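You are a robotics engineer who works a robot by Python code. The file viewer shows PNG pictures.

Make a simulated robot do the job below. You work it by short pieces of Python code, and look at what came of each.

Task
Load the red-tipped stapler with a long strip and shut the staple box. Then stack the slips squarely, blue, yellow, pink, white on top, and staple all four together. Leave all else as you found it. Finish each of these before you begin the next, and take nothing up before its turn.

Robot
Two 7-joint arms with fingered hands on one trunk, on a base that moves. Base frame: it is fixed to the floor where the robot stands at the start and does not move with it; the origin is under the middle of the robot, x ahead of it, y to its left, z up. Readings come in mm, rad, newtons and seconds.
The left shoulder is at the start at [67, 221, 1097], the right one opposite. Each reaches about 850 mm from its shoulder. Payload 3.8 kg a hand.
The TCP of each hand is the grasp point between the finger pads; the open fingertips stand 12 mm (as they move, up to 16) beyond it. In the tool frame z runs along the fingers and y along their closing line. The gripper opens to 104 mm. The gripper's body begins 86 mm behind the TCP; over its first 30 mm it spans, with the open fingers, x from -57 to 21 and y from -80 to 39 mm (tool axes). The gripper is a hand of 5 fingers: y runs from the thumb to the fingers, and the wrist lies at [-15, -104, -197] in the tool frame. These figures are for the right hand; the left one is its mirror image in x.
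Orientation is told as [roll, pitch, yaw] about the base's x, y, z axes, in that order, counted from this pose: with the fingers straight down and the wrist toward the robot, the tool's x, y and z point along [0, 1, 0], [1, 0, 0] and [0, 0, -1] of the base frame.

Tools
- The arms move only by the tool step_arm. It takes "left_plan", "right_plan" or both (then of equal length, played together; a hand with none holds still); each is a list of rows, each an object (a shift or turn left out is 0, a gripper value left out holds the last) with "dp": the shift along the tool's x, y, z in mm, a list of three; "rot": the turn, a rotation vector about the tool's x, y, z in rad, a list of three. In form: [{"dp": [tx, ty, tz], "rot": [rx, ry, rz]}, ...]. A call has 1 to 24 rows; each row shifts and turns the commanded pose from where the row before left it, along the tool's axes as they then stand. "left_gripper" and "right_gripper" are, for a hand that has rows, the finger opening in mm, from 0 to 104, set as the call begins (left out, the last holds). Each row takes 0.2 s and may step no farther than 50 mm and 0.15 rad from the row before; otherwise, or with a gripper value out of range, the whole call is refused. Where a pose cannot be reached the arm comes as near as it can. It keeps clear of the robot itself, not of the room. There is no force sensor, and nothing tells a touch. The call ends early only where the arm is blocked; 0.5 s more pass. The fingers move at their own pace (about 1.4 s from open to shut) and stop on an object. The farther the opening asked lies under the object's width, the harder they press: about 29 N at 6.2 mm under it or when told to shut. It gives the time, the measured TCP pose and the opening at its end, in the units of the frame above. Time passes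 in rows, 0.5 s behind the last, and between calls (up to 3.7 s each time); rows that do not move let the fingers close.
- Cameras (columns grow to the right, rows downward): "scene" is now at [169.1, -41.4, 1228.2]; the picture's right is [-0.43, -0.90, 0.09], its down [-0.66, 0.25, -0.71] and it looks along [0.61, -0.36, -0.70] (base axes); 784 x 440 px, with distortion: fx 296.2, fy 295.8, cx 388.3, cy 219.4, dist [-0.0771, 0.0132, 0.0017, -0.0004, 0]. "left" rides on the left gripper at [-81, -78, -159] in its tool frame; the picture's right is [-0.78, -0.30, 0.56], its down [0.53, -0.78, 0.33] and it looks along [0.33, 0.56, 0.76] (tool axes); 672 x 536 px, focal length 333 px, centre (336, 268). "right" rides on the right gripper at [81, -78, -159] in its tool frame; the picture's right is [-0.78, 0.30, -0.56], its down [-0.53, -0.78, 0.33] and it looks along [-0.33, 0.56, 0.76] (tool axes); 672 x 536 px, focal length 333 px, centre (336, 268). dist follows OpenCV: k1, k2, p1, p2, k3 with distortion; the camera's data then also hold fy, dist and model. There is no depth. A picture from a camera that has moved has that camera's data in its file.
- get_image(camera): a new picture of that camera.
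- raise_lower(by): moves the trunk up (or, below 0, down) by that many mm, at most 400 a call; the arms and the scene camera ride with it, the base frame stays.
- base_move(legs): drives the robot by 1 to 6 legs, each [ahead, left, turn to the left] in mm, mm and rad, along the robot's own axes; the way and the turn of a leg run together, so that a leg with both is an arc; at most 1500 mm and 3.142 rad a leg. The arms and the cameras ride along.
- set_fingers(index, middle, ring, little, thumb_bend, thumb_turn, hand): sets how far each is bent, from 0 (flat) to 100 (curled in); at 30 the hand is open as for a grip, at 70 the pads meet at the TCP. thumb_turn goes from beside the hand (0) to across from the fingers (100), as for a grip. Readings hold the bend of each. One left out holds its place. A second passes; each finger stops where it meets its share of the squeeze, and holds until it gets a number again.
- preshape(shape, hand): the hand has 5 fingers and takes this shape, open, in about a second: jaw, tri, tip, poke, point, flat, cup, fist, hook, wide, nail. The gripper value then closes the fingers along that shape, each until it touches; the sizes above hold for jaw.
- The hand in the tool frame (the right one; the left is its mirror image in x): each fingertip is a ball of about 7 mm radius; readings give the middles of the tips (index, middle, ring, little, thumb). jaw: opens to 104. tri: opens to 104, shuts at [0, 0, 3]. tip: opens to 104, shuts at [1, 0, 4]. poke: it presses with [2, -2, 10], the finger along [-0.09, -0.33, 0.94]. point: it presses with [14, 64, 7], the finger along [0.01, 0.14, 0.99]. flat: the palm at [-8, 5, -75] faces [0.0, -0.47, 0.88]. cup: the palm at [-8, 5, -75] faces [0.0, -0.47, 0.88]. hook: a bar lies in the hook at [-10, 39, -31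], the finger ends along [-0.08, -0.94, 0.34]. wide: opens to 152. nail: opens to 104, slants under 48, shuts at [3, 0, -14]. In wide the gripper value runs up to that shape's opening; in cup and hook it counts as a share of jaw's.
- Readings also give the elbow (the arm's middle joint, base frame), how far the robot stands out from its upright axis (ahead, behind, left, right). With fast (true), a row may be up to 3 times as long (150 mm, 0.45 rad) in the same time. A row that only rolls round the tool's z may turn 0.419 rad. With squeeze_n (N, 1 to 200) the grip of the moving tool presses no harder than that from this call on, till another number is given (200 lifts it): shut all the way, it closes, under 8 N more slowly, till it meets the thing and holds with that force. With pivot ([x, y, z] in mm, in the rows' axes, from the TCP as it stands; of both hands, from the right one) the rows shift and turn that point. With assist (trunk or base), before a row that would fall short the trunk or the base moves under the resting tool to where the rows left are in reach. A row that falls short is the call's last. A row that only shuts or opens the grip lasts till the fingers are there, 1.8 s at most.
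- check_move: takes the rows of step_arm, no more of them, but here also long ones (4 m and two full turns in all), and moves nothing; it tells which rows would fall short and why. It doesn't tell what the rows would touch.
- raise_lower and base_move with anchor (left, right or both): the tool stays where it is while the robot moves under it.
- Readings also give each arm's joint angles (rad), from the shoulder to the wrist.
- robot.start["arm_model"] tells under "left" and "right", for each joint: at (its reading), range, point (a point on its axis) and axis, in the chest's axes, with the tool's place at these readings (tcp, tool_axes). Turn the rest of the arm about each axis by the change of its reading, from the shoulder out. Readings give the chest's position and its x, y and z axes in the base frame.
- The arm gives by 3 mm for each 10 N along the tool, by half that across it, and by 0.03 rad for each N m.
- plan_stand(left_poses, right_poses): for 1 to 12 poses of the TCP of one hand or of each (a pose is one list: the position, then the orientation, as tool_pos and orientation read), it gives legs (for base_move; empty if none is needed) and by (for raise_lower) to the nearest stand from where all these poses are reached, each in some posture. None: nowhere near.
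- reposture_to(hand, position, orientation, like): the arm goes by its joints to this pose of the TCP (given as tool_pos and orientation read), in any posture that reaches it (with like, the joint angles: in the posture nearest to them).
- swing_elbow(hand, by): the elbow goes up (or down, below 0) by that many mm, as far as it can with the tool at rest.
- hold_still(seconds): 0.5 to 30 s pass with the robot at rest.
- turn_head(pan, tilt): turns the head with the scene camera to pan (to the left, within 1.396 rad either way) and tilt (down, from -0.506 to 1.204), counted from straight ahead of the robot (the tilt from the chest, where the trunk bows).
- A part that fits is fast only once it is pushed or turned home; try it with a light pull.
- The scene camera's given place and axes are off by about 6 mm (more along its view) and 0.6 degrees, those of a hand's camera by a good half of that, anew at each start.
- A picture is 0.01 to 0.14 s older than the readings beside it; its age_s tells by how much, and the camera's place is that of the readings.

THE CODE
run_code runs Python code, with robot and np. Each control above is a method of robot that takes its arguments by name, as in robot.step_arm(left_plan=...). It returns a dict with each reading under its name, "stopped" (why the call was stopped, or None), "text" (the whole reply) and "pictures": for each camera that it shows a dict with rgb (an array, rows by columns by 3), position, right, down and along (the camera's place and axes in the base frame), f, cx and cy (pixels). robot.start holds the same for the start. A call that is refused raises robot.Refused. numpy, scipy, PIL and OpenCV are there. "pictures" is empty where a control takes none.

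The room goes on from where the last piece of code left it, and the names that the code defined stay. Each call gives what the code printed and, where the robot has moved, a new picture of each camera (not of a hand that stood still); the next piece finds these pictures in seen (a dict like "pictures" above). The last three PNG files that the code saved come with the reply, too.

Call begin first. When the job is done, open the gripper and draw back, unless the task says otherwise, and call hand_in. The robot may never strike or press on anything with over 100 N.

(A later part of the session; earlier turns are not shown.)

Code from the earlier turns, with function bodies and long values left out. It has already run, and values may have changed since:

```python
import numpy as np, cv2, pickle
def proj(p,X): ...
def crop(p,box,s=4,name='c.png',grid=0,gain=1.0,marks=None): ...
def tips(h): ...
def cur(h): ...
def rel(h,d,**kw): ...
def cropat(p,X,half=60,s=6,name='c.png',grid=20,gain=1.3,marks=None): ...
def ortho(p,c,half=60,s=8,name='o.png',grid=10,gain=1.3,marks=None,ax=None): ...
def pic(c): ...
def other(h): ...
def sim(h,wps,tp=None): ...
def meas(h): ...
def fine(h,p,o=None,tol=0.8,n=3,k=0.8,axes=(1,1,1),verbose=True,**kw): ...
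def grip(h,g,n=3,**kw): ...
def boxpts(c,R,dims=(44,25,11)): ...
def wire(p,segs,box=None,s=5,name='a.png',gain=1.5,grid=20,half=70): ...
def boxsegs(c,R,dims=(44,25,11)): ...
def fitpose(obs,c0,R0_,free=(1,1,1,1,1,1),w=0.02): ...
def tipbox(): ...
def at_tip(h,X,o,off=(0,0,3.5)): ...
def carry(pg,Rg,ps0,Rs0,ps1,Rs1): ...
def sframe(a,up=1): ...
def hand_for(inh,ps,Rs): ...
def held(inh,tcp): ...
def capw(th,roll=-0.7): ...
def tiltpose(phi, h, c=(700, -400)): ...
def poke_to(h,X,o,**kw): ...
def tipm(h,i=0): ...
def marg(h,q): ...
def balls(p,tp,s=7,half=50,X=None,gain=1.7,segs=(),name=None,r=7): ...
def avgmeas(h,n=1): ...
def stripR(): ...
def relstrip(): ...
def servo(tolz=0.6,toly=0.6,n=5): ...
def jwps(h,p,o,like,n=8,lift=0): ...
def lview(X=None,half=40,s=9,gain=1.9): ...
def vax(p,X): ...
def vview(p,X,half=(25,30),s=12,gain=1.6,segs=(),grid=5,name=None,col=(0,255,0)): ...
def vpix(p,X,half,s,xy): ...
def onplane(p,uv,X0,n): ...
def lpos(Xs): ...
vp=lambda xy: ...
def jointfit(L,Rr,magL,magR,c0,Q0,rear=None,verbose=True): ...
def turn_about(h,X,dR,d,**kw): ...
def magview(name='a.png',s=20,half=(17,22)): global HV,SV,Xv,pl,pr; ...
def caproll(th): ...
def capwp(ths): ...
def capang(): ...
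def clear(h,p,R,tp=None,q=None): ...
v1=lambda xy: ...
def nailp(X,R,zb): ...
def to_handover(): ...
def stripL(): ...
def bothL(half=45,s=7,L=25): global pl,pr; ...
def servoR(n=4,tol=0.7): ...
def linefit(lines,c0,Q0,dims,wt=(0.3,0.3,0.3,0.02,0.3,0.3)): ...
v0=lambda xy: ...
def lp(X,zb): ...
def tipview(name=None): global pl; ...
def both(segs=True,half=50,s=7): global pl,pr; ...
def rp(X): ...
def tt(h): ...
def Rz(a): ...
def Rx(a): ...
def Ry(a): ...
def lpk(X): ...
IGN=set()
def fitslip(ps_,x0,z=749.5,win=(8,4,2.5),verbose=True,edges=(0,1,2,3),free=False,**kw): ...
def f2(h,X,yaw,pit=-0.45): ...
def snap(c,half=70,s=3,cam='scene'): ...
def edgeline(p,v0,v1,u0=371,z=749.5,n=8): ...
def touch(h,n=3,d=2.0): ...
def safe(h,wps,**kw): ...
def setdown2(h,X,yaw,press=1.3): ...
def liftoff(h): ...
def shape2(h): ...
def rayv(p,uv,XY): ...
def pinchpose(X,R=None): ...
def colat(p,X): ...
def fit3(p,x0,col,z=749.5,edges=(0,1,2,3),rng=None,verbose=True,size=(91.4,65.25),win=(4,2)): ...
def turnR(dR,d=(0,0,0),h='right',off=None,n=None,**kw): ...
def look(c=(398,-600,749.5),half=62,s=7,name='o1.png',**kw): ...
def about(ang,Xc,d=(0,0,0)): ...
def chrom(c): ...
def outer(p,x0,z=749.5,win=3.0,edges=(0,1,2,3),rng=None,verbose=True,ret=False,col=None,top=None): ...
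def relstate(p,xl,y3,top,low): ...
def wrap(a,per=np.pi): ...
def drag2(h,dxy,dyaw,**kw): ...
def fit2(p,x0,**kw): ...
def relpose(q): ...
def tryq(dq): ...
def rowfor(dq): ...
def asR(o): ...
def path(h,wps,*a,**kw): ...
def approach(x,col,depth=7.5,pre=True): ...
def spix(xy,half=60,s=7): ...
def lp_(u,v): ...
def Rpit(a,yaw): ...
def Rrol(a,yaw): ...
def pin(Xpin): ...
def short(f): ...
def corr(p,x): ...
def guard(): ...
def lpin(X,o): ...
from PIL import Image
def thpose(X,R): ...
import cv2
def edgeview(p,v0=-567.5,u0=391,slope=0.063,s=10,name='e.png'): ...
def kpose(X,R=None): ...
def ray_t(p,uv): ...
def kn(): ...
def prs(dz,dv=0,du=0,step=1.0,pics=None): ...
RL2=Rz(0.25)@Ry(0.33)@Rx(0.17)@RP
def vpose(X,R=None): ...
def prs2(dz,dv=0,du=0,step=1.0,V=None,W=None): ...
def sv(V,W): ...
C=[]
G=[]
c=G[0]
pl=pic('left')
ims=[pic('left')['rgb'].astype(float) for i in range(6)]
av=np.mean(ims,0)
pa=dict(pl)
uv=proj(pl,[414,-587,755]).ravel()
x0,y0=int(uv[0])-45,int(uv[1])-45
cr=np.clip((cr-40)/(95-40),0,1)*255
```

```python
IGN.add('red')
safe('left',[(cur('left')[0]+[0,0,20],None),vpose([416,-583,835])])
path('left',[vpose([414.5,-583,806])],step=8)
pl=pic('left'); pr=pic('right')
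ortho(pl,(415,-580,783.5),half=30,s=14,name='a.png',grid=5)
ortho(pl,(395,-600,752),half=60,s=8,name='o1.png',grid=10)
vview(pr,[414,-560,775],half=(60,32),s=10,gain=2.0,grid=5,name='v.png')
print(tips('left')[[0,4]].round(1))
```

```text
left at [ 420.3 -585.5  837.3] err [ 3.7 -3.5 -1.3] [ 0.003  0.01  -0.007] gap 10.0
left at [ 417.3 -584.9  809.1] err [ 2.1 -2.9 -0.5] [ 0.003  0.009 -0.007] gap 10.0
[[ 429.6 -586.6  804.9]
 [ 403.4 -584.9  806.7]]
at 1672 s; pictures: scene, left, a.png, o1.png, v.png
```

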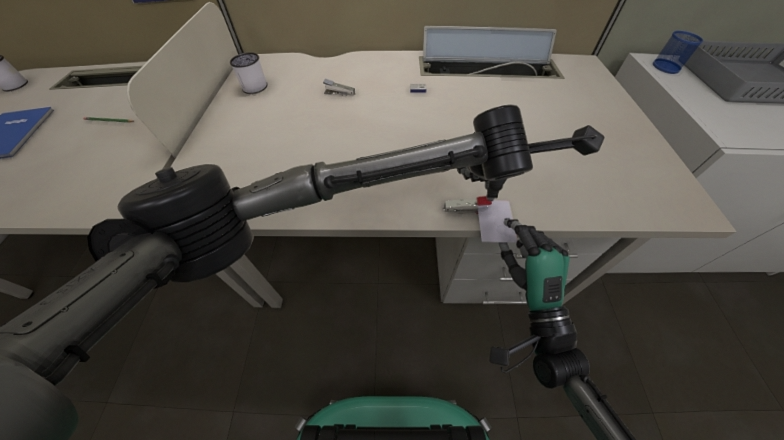

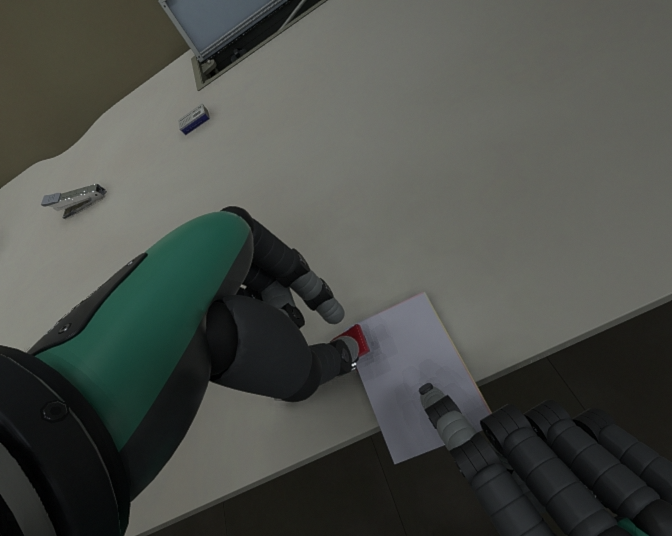

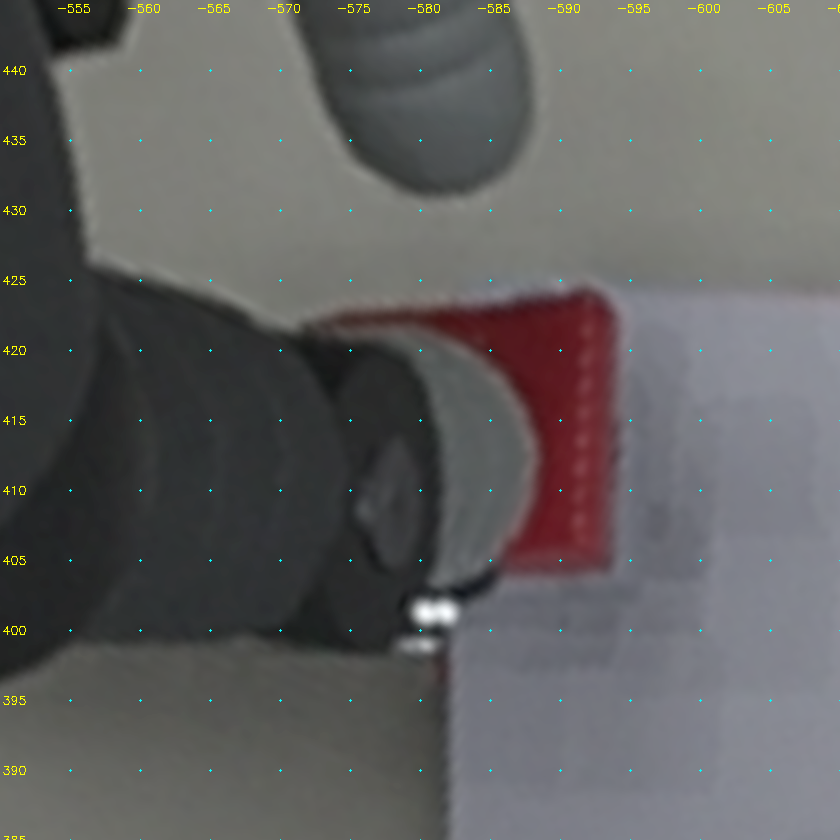

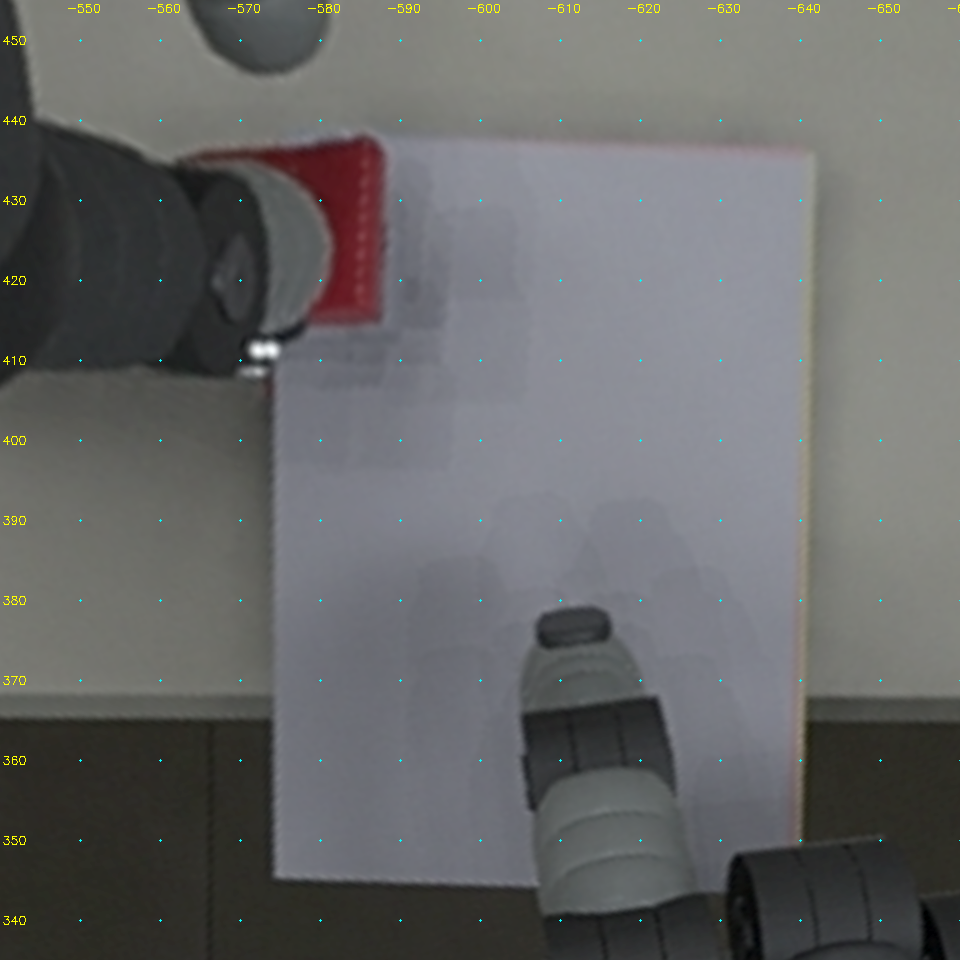

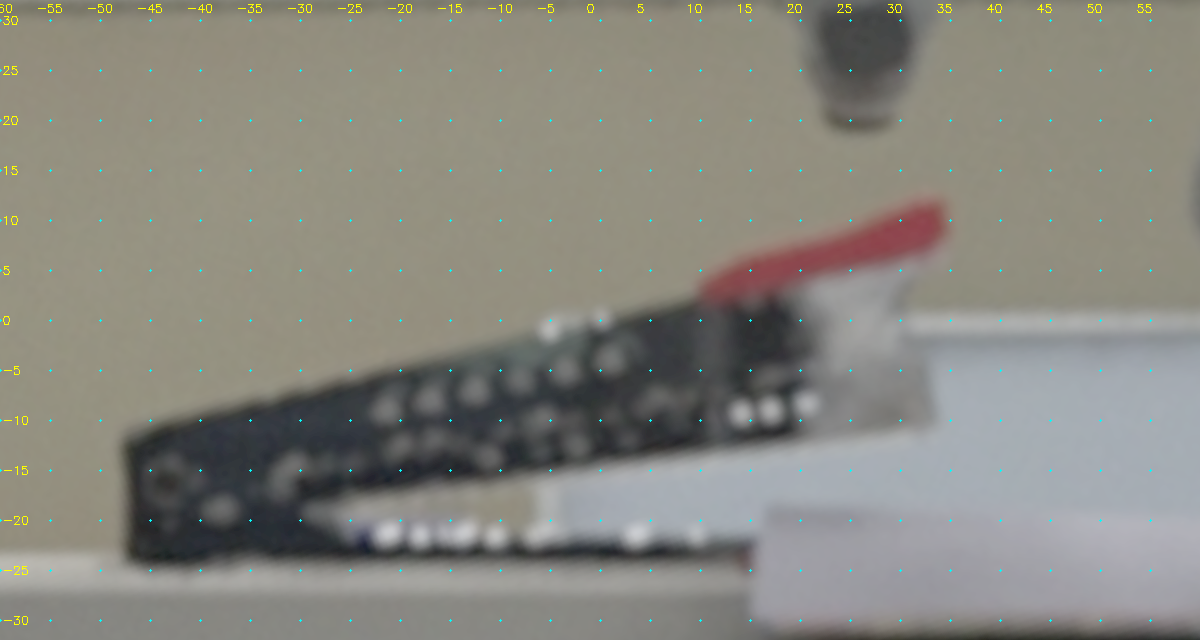

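```python
grip('left',7,n=2)
MID=(tt('left')[0]+tt('left')[4])/2
p,o=vpose([414.0,-587.7,796]); fine('left',p,o,tol=0.5,n=4)
print(tips('left')[[0,4]].round(1))
P0,_=meas('left'); e0=P0-cur('left')[0]
V=[];W=[]
prs2(-5,step=1.5,V=V,W=W)
prs2(-6,dv=-1.4,V=V,W=W)
prs2(-7,dv=-1.4,V=V,W=W)
sv(V,W)
```

```text
left gap 5.1 idx [-0.3, 10.3, 4.3] thumb [-0.3, -10.8, 2.6] pos [ 417.3 -584.7  809.3]
left at [ 415.4 -590.7  798.3] err [ 1.2 -3.9 -1. ] [ 0.004  0.01  -0.006] gap 5.1
left at [ 415.8 -587.4  798.4] err [ 3.3 -3.8 -1.5] [ 0.002  0.008 -0.007] gap 5.1
left at [ 414.2 -587.1  799.8] err [ 2.6 -3.5 -0.5] [ 0.002  0.008 -0.007] gap 5.1
left at [ 414.3 -587.   799.7] err [ 2.7 -3.9 -0.4] [ 0.002  0.008 -0.007] gap 5.1
left fine [ 414.3 -587.2  799.6] err [ 0.1 -0.5  0.2] [ 0.003  0.008 -0.007] it 3 cmd [ 411.6 -583.1  800.1]
[[ 425.2 -589.1  795.8]
 [ 403.5 -587.5  797.3]]
left at [ 413.9 -585.7  794. ] err [ 2.3 -2.6 -1.1] [ 0.002  0.008 -0.007] gap 5.1
cmdz 795.1 tcp [ 414.5 -586.7  794.4] give [ 0.2  0.5 -0.2] ~-1 N rot [ 0.003  0.008 -0.007] idx [-1.0, 10.9, 4.1] th [-0.3, -10.8, 2.6] None
left at [ 413.9 -588.3  789.6] err [ 2.3 -3.8  0.5] [ 0.002  0.006 -0.007] gap 8.8
cmdz 789.1 tcp [ 414.5 -587.7  789.1] give [0.2 0.9 0.5] ~2 N rot [ 0.003  0.007 -0.007] idx [-1.0, 10.1, 2.1] th [-0.3, -10.8, 2.6] None
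left at [ 414.5 -589.   783.9] err [ 2.9 -3.1  1.8] [ 0.002  0.004 -0.007] gap 6.4
cmdz 782.1 tcp [ 414.6 -589.1  783.4] give [0.2 0.9 1.8] ~6 N rot [ 0.003  0.006 -0.007] idx [-1.3, 11.4, 4.1] th [-0.3, -10.8, 2.6] None
at 1681 s; pictures: scene, left, t.png, v.png, w.png
```

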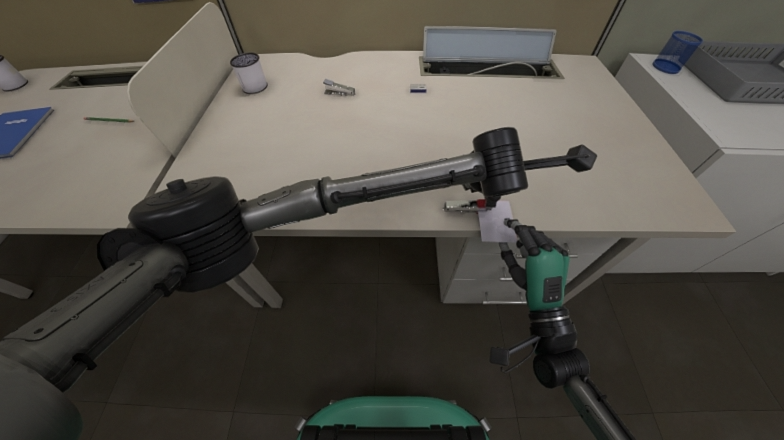

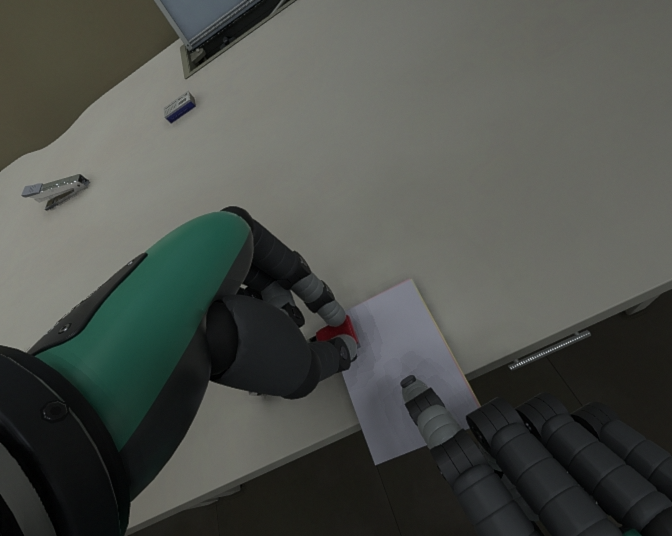

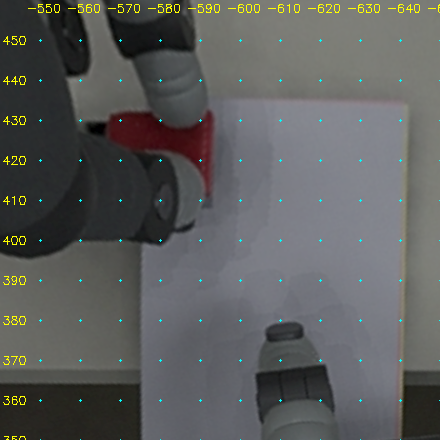

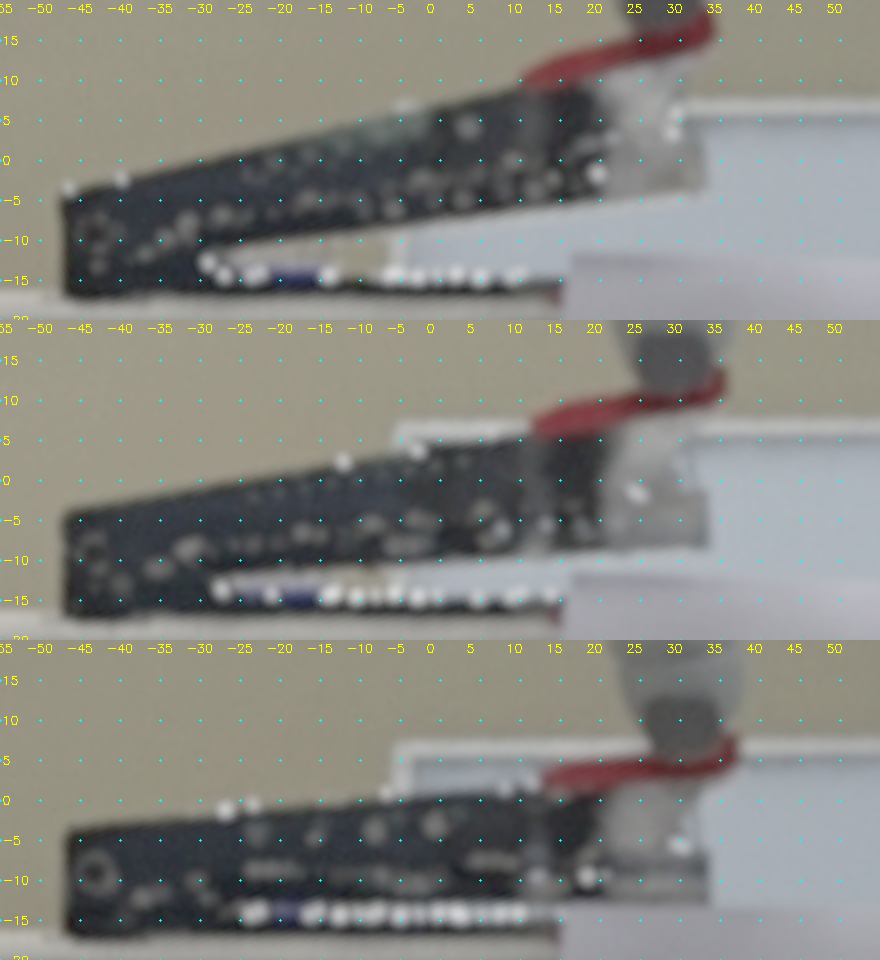

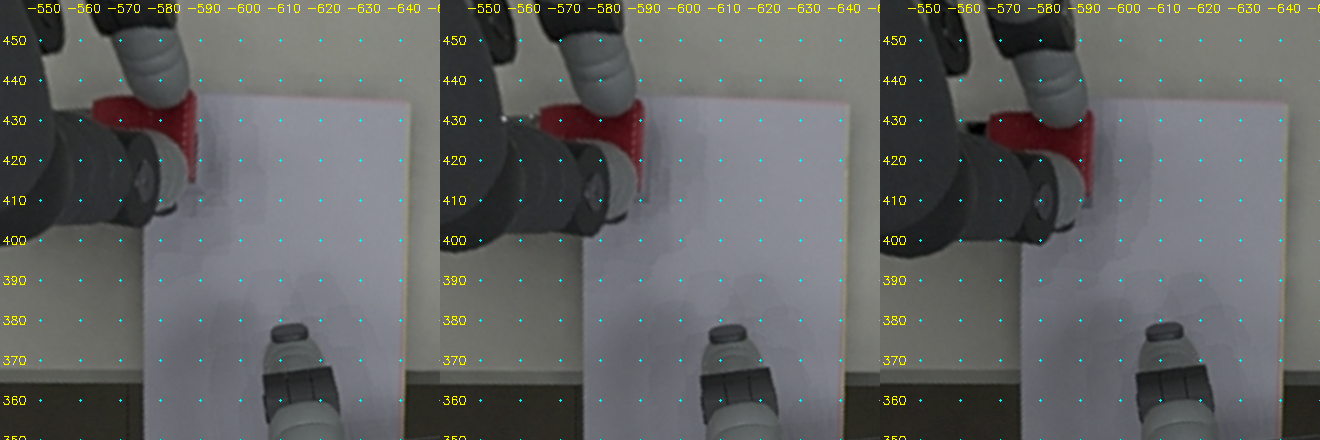

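```python
def stroke():
    p=pic('right'); p=dict(p); p['rgb']=np.mean([p['rgb']]+[pic('right')['rgb'] for i in range(2)],0).astype(np.uint8)
    vview(p,[414,-560,768],half=(55,20),s=8,gain=2.0,grid=1000,name='t.png')
    im=np.array(Image.open('t.png')).astype(float)
    red=np.clip(im[...,0]-(im[...,1]+im[...,2])/2-25,0,None)
    sub=red[40:200,(55+14)*8:(55+24)*8]; zc=20-(40+(sub.sum(1)*np.arange(sub.shape[0])).sum()/sub.sum())/8
    g=im.mean(2)[:,(55-40)*8:(55-34)*8].mean(1); d=np.diff(g); i=240+np.argmax(d[240:]); w=np.clip(d[i-10:i+11],0,None); zb=20-((np.arange(i-10,i-10+len(w))*w).sum()/w.sum())/8
    return zc,zb,im.astype(np.uint8)
SL=[];V=[]
def stepz(dz,dv=0):
    d=prs2(dz,dv=dv); zc,zb,im=stroke(); SL.append((d[2]/0.3,zc-zb)); V.append(im); print('   pad height over base %.2f'%(zc-zb)); return d
zc,zb,im=stroke(); print(zc,zb,zc-zb)
for dz in (-4,-4,-4,-3,-3):
    d=stepz(dz,dv=-0.1)
    if d[2]>18 or abs(tt('left')[0][1]+tt('left')[4][1])>10: break
Image.fromarray(np.vstack(V[-4:])).save('v.png')
ortho(pic('left'),(405,-595,755.0),half=55,s=6,name='o1.png',grid=10)
```

```text
3.187084373040946 -17.32505188516084 20.512136258201785
left at [ 415.5 -589.3  784. ] err [ 3.9 -3.3  5.9] [-0.001  0.003 -0.004] gap 8.0
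cmdz 778.1 tcp [ 415.1 -589.3  783.1] give [0.7 0.8 5.6] ~19 N rot [ 0.     0.002 -0.004] idx [-2.4, 8.4, 3.9] th [-0.7, -9.1, 2.4] None
   pad height over base 19.61
left at [ 415.7 -590.3  781.5] err [ 4.  -4.2  7.4] [-0.003  0.001 -0.006] gap 9.0
cmdz 774.1 tcp [ 416.2 -590.   781.6] give [1.8 0.2 8.1] ~27 N rot [-0.003  0.003 -0.005] idx [-2.4, 8.4, 3.9] th [-0.8, -10.9, 2.2] None
   pad height over base 18.37
left at [ 413.7 -591.2  781.1] err [ 2.1 -5.  11. ] [-0.007  0.001 -0.006] gap 9.3
cmdz 770.1 tcp [ 414.5 -590.8  781. ] give [ 0.1 -0.5 11.4] ~38 N rot [-0.007  0.    -0.006] idx [-1.7, 8.2, 3.0] th [0.3, -9.6, 1.6] None
   pad height over base 17.68
left at [ 415.5 -592.5  780.5] err [ 3.9 -6.2 13.4] [-0.007 -0.001 -0.006] gap 9.1
cmdz 767.1 tcp [ 415.2 -591.9  780.1] give [ 0.8 -1.5 13.5] ~45 N rot [-0.007 -0.    -0.007] idx [-1.7, 8.2, 3.0] th [-0.3, -9.4, 2.2] None
   pad height over base 17.37
left at [ 414.  -592.2  780.8] err [ 2.4 -5.8 16.7] [-0.011 -0.003 -0.007] gap 8.5
cmdz 764.1 tcp [ 414.1 -592.1  779.8] give [-0.2 -1.6 16.2] ~54 N rot [-0.011 -0.003 -0.006] idx [-2.0, 8.4, 2.8] th [-0.5, -9.1, 3.1] None
   pad height over base 16.23
at 1688 s; pictures: scene, left, t.png, v.png, o1.png
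```

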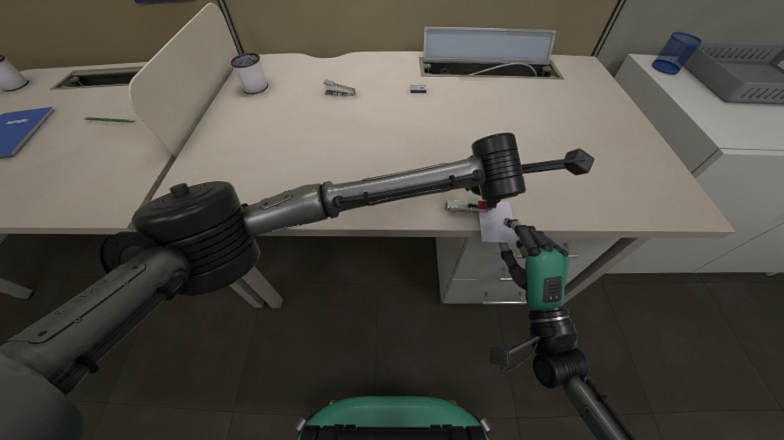

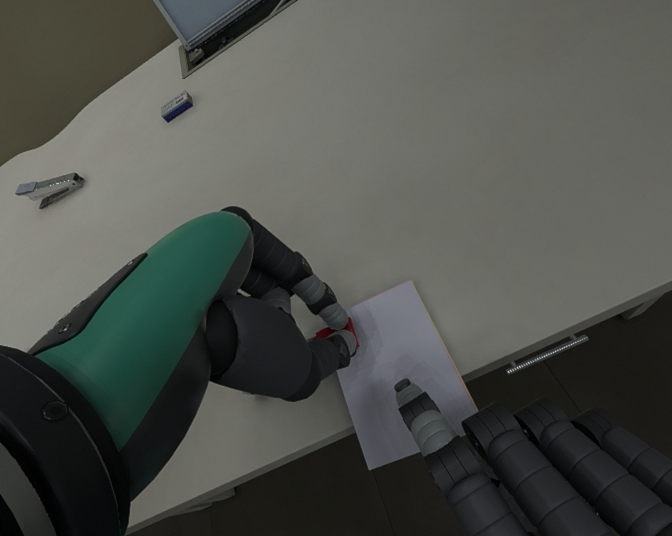

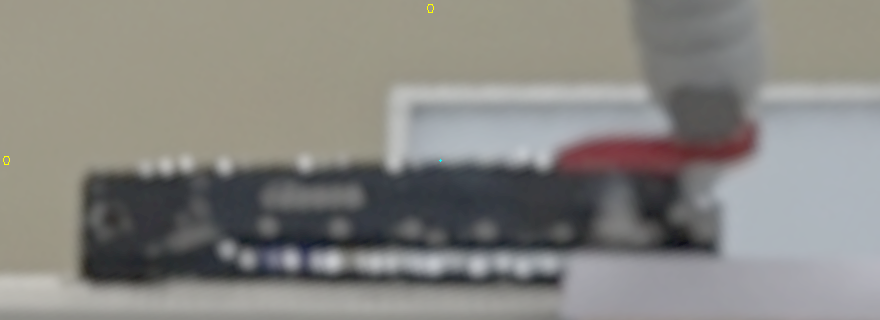

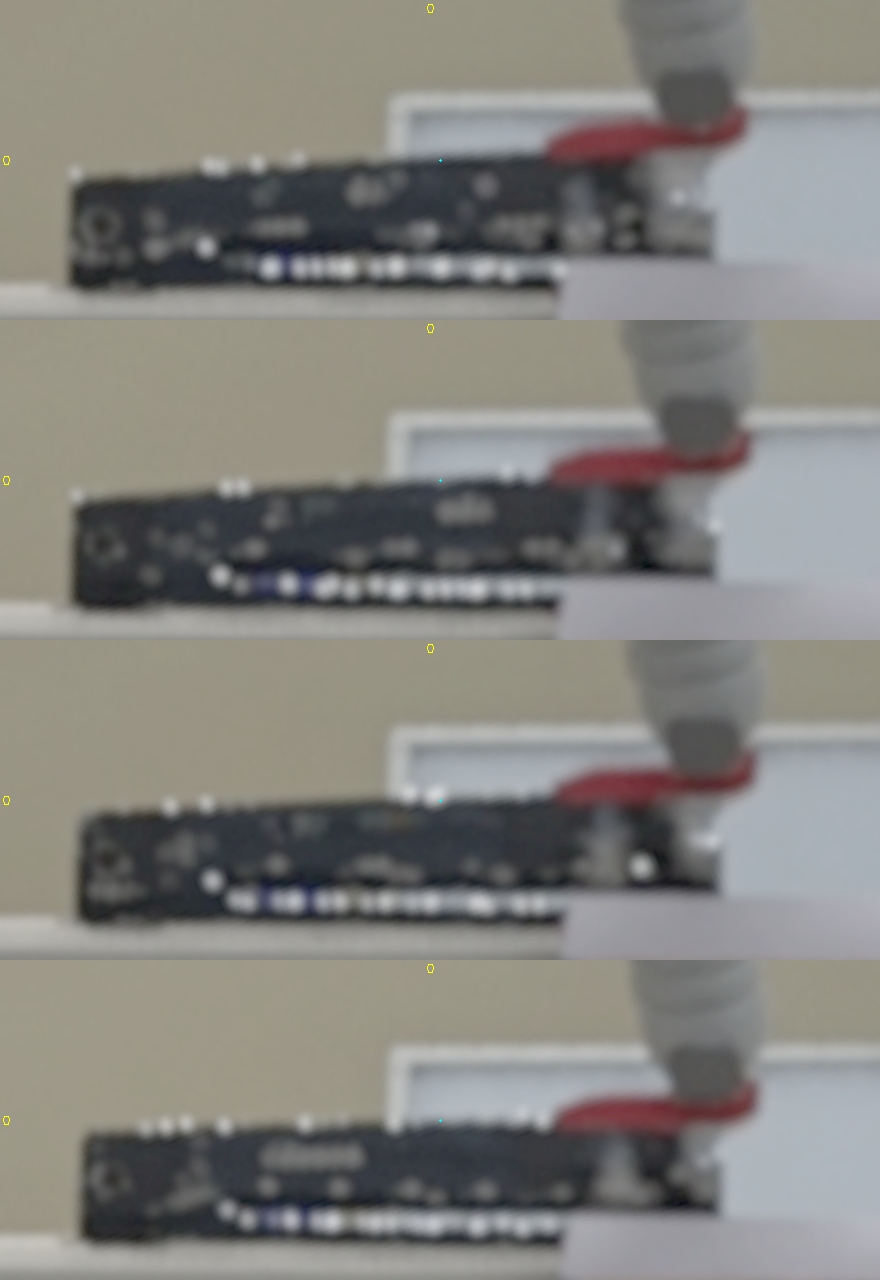

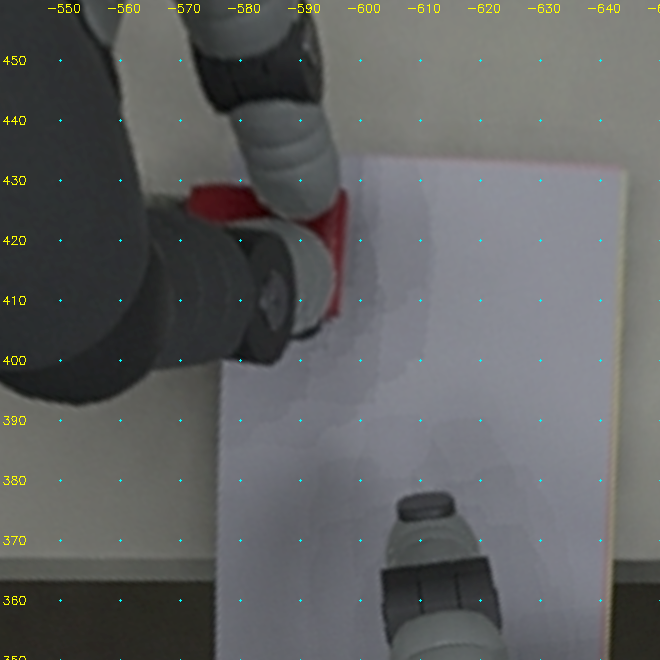

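```python
V=[]
for dz in (-2.5,-2.5,-2,-2,-1.5):
    d=stepz(dz,dv=0.1)
    if d[2]>22.0 or abs(tt('left')[0][1]+tt('left')[4][1])>10: break
Image.fromarray(np.vstack(V[-4:])).save('v.png')
ortho(pic('left'),(405,-595,755.0),half=55,s=6,name='o1.png',grid=10)
```

```text
left at [ 415.4 -589.2  778.6] err [ 3.7 -2.9 17. ] [-0.011 -0.001 -0.005] gap 8.4
cmdz 761.6 tcp [ 415.4 -590.3  778.9] give [ 1.   0.1 17.8] ~59 N rot [-0.012  0.    -0.007] idx [-3.6, 6.9, 2.9] th [-1.9, -9.0, 2.0] None
   pad height over base 15.98
left at [ 415.1 -592.9  779.3] err [ 3.5 -6.7 20.2] [-0.015 -0.007 -0.008] gap 8.6
cmdz 759.1 tcp [ 415.4 -592.3  779. ] give [ 1.1 -2.  20.5] ~68 N rot [-0.014 -0.006 -0.008] idx [-1.9, 6.8, 2.5] th [-0.8, -10.2, 2.0] None
   pad height over base 15.69
left at [ 415.2 -592.6  777.3] err [ 3.6 -6.5 20.2] [-0.014 -0.005 -0.005] gap 9.2
cmdz 757.1 tcp [ 415.5 -592.6  776.8] give [ 1.1 -2.4 20.3] ~68 N rot [-0.013 -0.004 -0.007] idx [-1.9, 6.8, 2.5] th [-0.8, -10.2, 2.0] None
   pad height over base 14.21
left at [ 415.  -592.9  777.2] err [ 3.4 -6.9 22.1] [-0.014 -0.005 -0.008] gap 9.3
cmdz 755.1 tcp [ 415.3 -592.9  776.7] give [ 0.9 -2.8 22.2] ~74 N rot [-0.014 -0.004 -0.008] idx [-1.9, 6.8, 2.5] th [-0.8, -10.2, 2.0] None
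   pad height over base 14.30
at 1692 s; pictures: scene, t.png, v.png, o1.png
```

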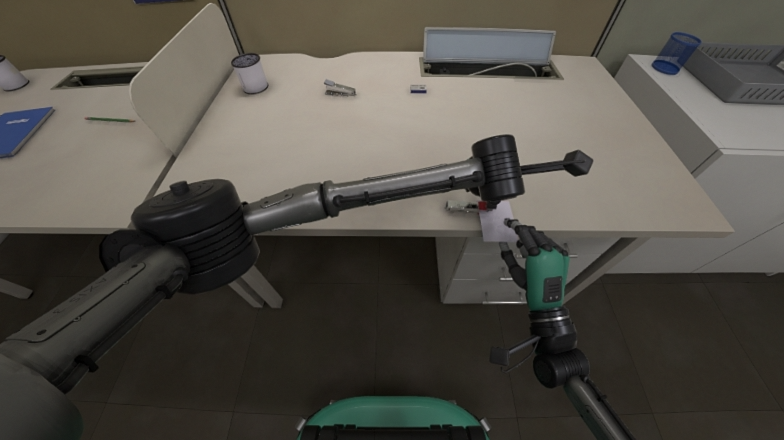

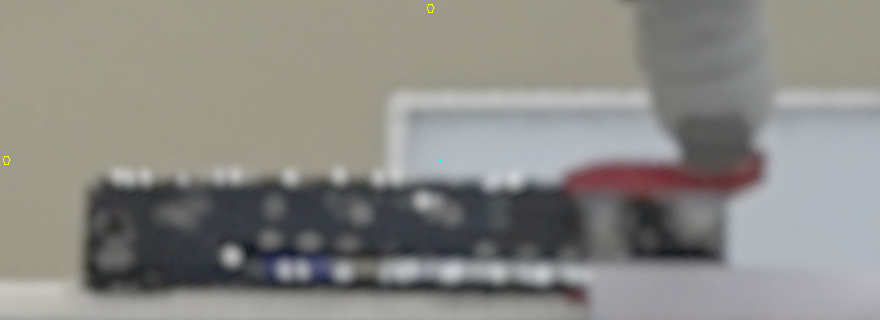

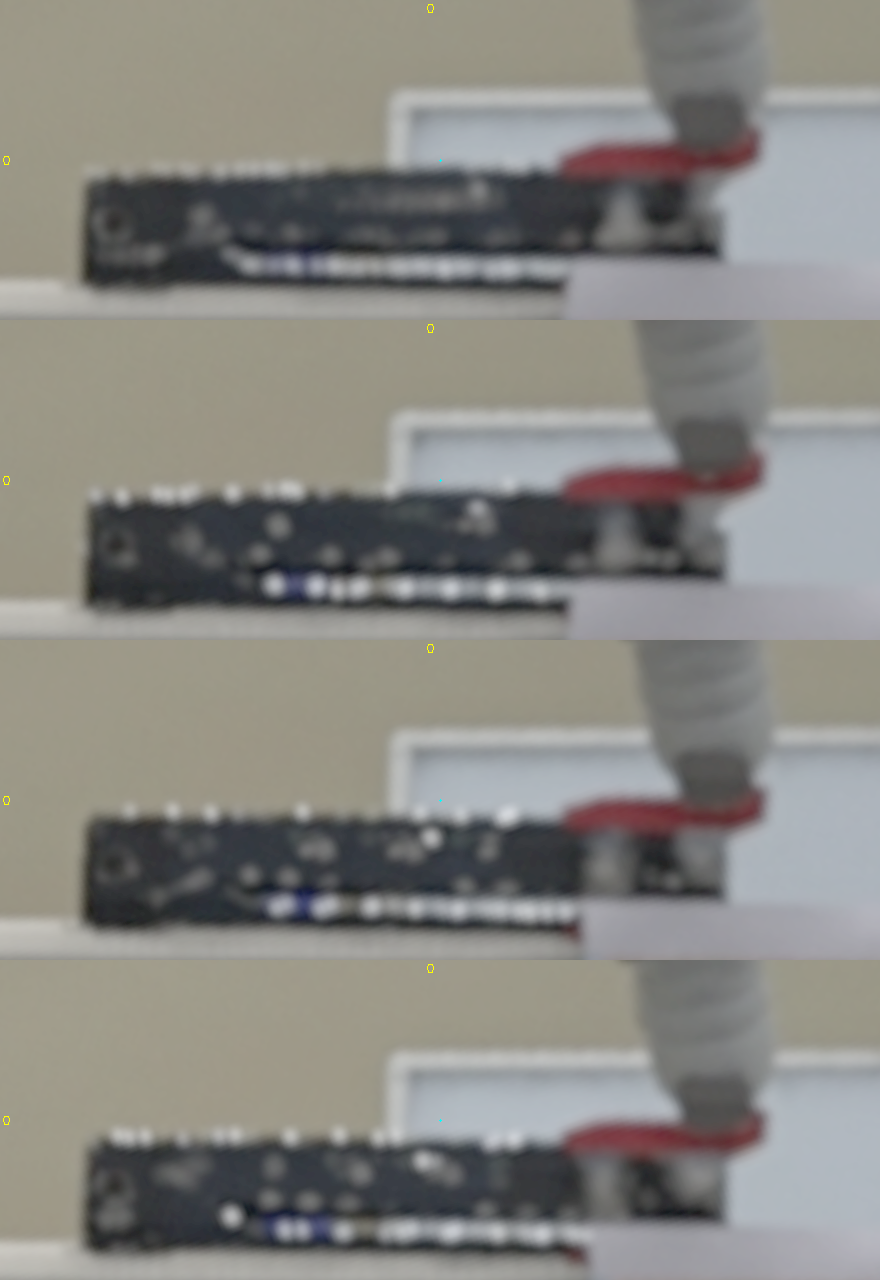

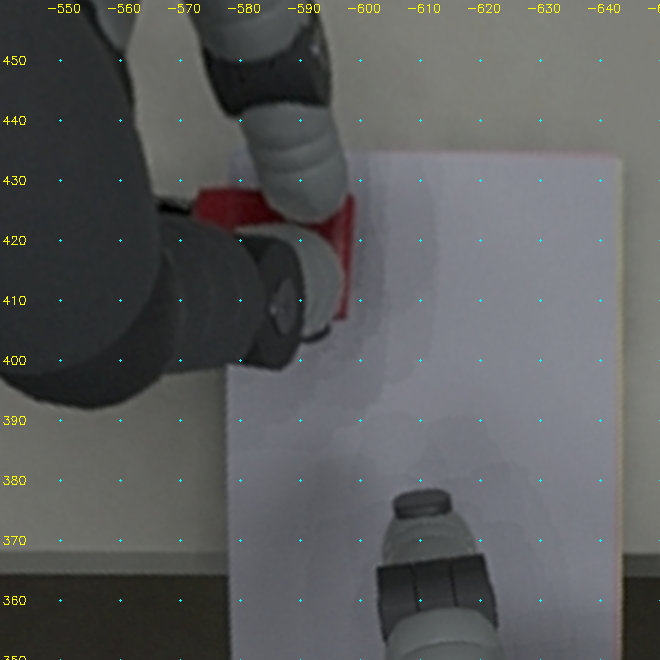

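```python
V=[];W=[]
prs2(14,dv=0.3,step=1.5)
prs2(12,dv=0.5,step=1.2,V=V,W=W)
prs2(8,dv=1.6,step=1.0,V=V,W=W)
prs2(12,dv=1.2,step=1.0,V=V,W=W)
sv(V,W)
rel('left',(0,0,15),step=5)
c=G[0]
safe('left',[(cur('left')[0]+[0,0,25],None),(c[1]+[0,0,20],c[2]),(c[1],c[2])])
pl=pic('left'); pl['rgb']=np.mean([pl['rgb']]+[pic('left')['rgb'] for i in range(3)],0).astype(np.uint8)
ortho(pl,(412,-592,755.0),half=25,s=20,name='o1.png',grid=5,gain=1.8)
```

```text
left at [ 415.  -592.1  777.7] err [ 3.4 -6.4  8.6] [-0.01   0.002 -0.008] gap 8.7
cmdz 769.1 tcp [ 415.1 -592.2  777.7] give [ 0.8 -2.4  9.1] ~30 N rot [-0.009  0.002 -0.009] idx [-1.9, 6.8, 2.5] th [-0.8, -10.2, 2.0] None
left at [ 414.  -589.9  784.6] err [ 2.4 -4.7  3.5] [-0.002  0.006 -0.005] gap 6.1
cmdz 781.1 tcp [ 414.4 -589.4  784.7] give [ 0.1 -0.1  4.2] ~14 N rot [-0.001  0.007 -0.004] idx [-1.9, 6.8, 2.5] th [-0.8, -10.2, 2.0] None
left at [ 413.4 -587.3  791.2] err [ 1.8 -3.8  2.1] [ 0.001  0.009 -0.005] gap 8.2
cmdz 789.1 tcp [ 413.8 -588.3  790.7] give [-0.5 -0.6  2.2] ~7 N rot [ 0.001  0.01  -0.005] idx [-2.0, 7.2, 3.2] th [0.3, -9.9, 2.2] None
left at [ 414.4 -585.1  802.1] err [ 2.8 -2.7  1. ] [ 0.001  0.009 -0.005] gap 5.5
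cmdz 801.1 tcp [ 414.5 -585.2  802. ] give [0.2 1.3 1.4] ~5 N rot [ 0.001  0.01  -0.005] idx [-0.8, 10.2, 4.2] th [-0.3, -11.7, 3.2] None
left at [ 415.4 -586.6  816. ] err [ 3.8 -4.2 -0.1] [ 0.001  0.009 -0.005] gap 5.5
left at [ 465.9 -571.5  809.6] err [ 3.7 -4.1 -2.7] [-0.004  0.012 -0.002] gap 5.5
at 1706 s; pictures: scene, left, v.png, w.png, o1.png
```

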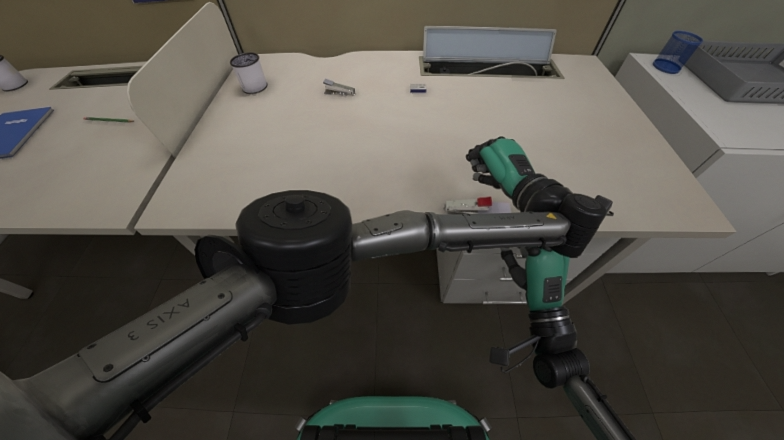

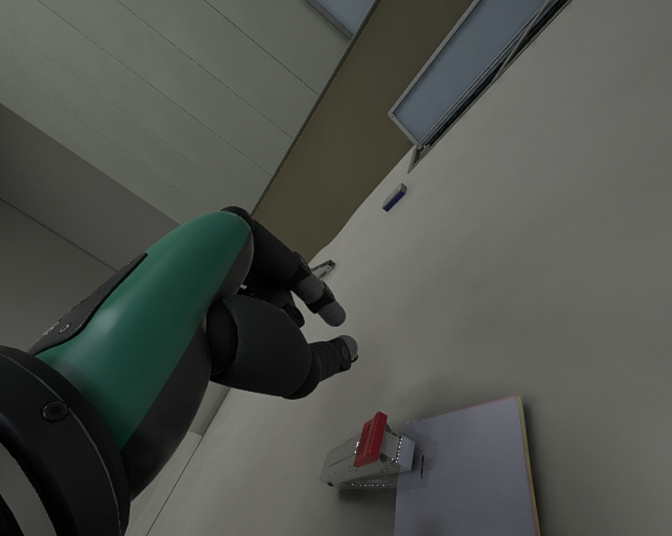

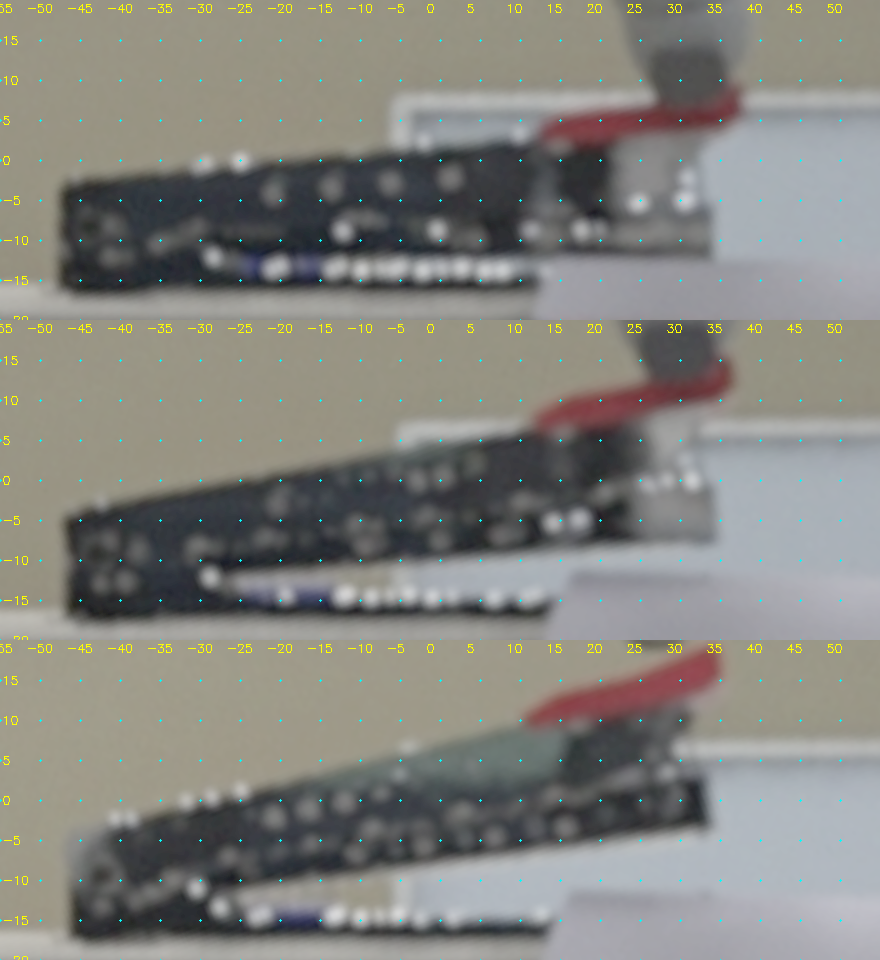

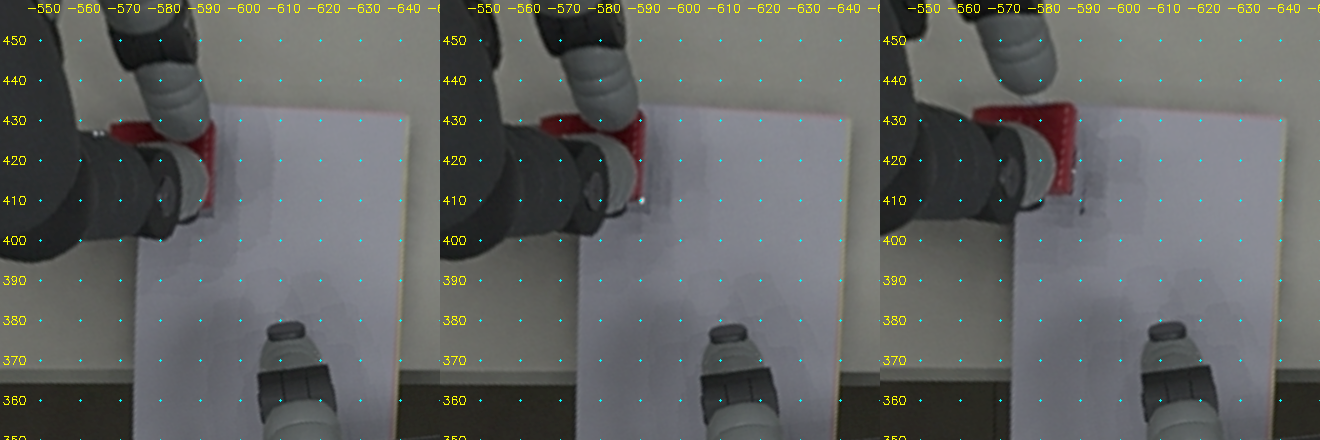

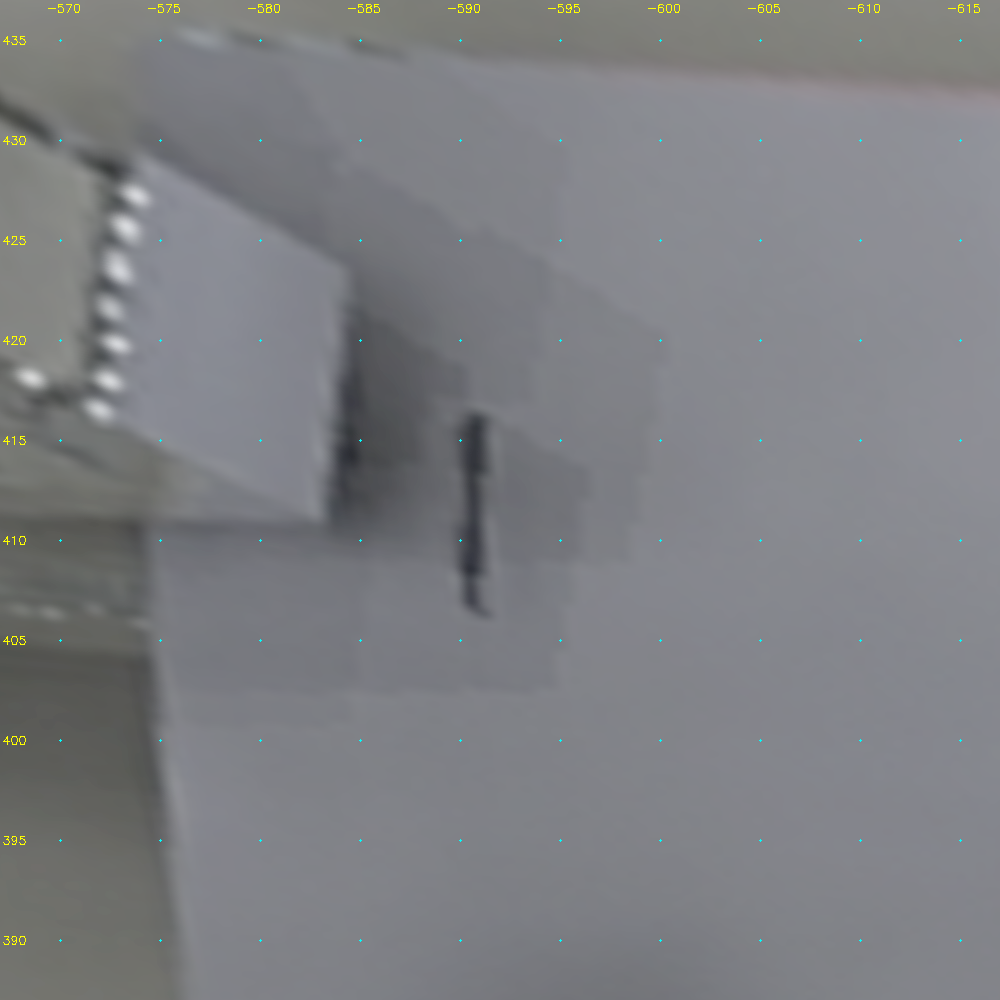

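```python
path('right',[thpose([347,-604,733],RL2)],step=5,quiet=True)
path('right',[thpose([347,-604,748.5],RL2)],step=1.5,quiet=True)
rel('right',(6,0,0),step=1.0,quiet=True)
print(tips('right')[4].round(1))
oS2=[-0.35,0,-0.04]
safe('left',[(cur('left')[0]+[0,0,20],None),lpin([413,-552,830],oS2)])
grip('left',37,n=2,squeeze_n=200)
path('left',[lpin([413,-552,805],oS2)],step=8)
pl=pic('left')
ortho(pl,(405,-575,750.0),half=80,s=7,name='o1.png',grid=10)
ortho(pl,(413,-560,777.0),half=45,s=10,name='a.png',grid=5)
print(tips('left')[[0,4]].round(1))
```

```text
[ 352.9 -603.1  749.2]
left at [ 418.  -553.9  834.2] err [ 2.4 -3.   0.9] [ 0.     0.01  -0.004] gap 5.5
left gap 34.3 idx [0.4, 25.3, 3.4] thumb [0.5, -26.9, 2.7] pos [ 417.9 -554.4  833.9]
left at [ 418.9 -555.3  809.7] err [ 3.4 -4.4  1.4] [ 0.002  0.007 -0.003] gap 34.3
[[ 444.1 -557.1  806.2]
 [ 392.  -554.6  807.2]]
at 1716 s; pictures: scene, right, left, o1.png, a.png
```

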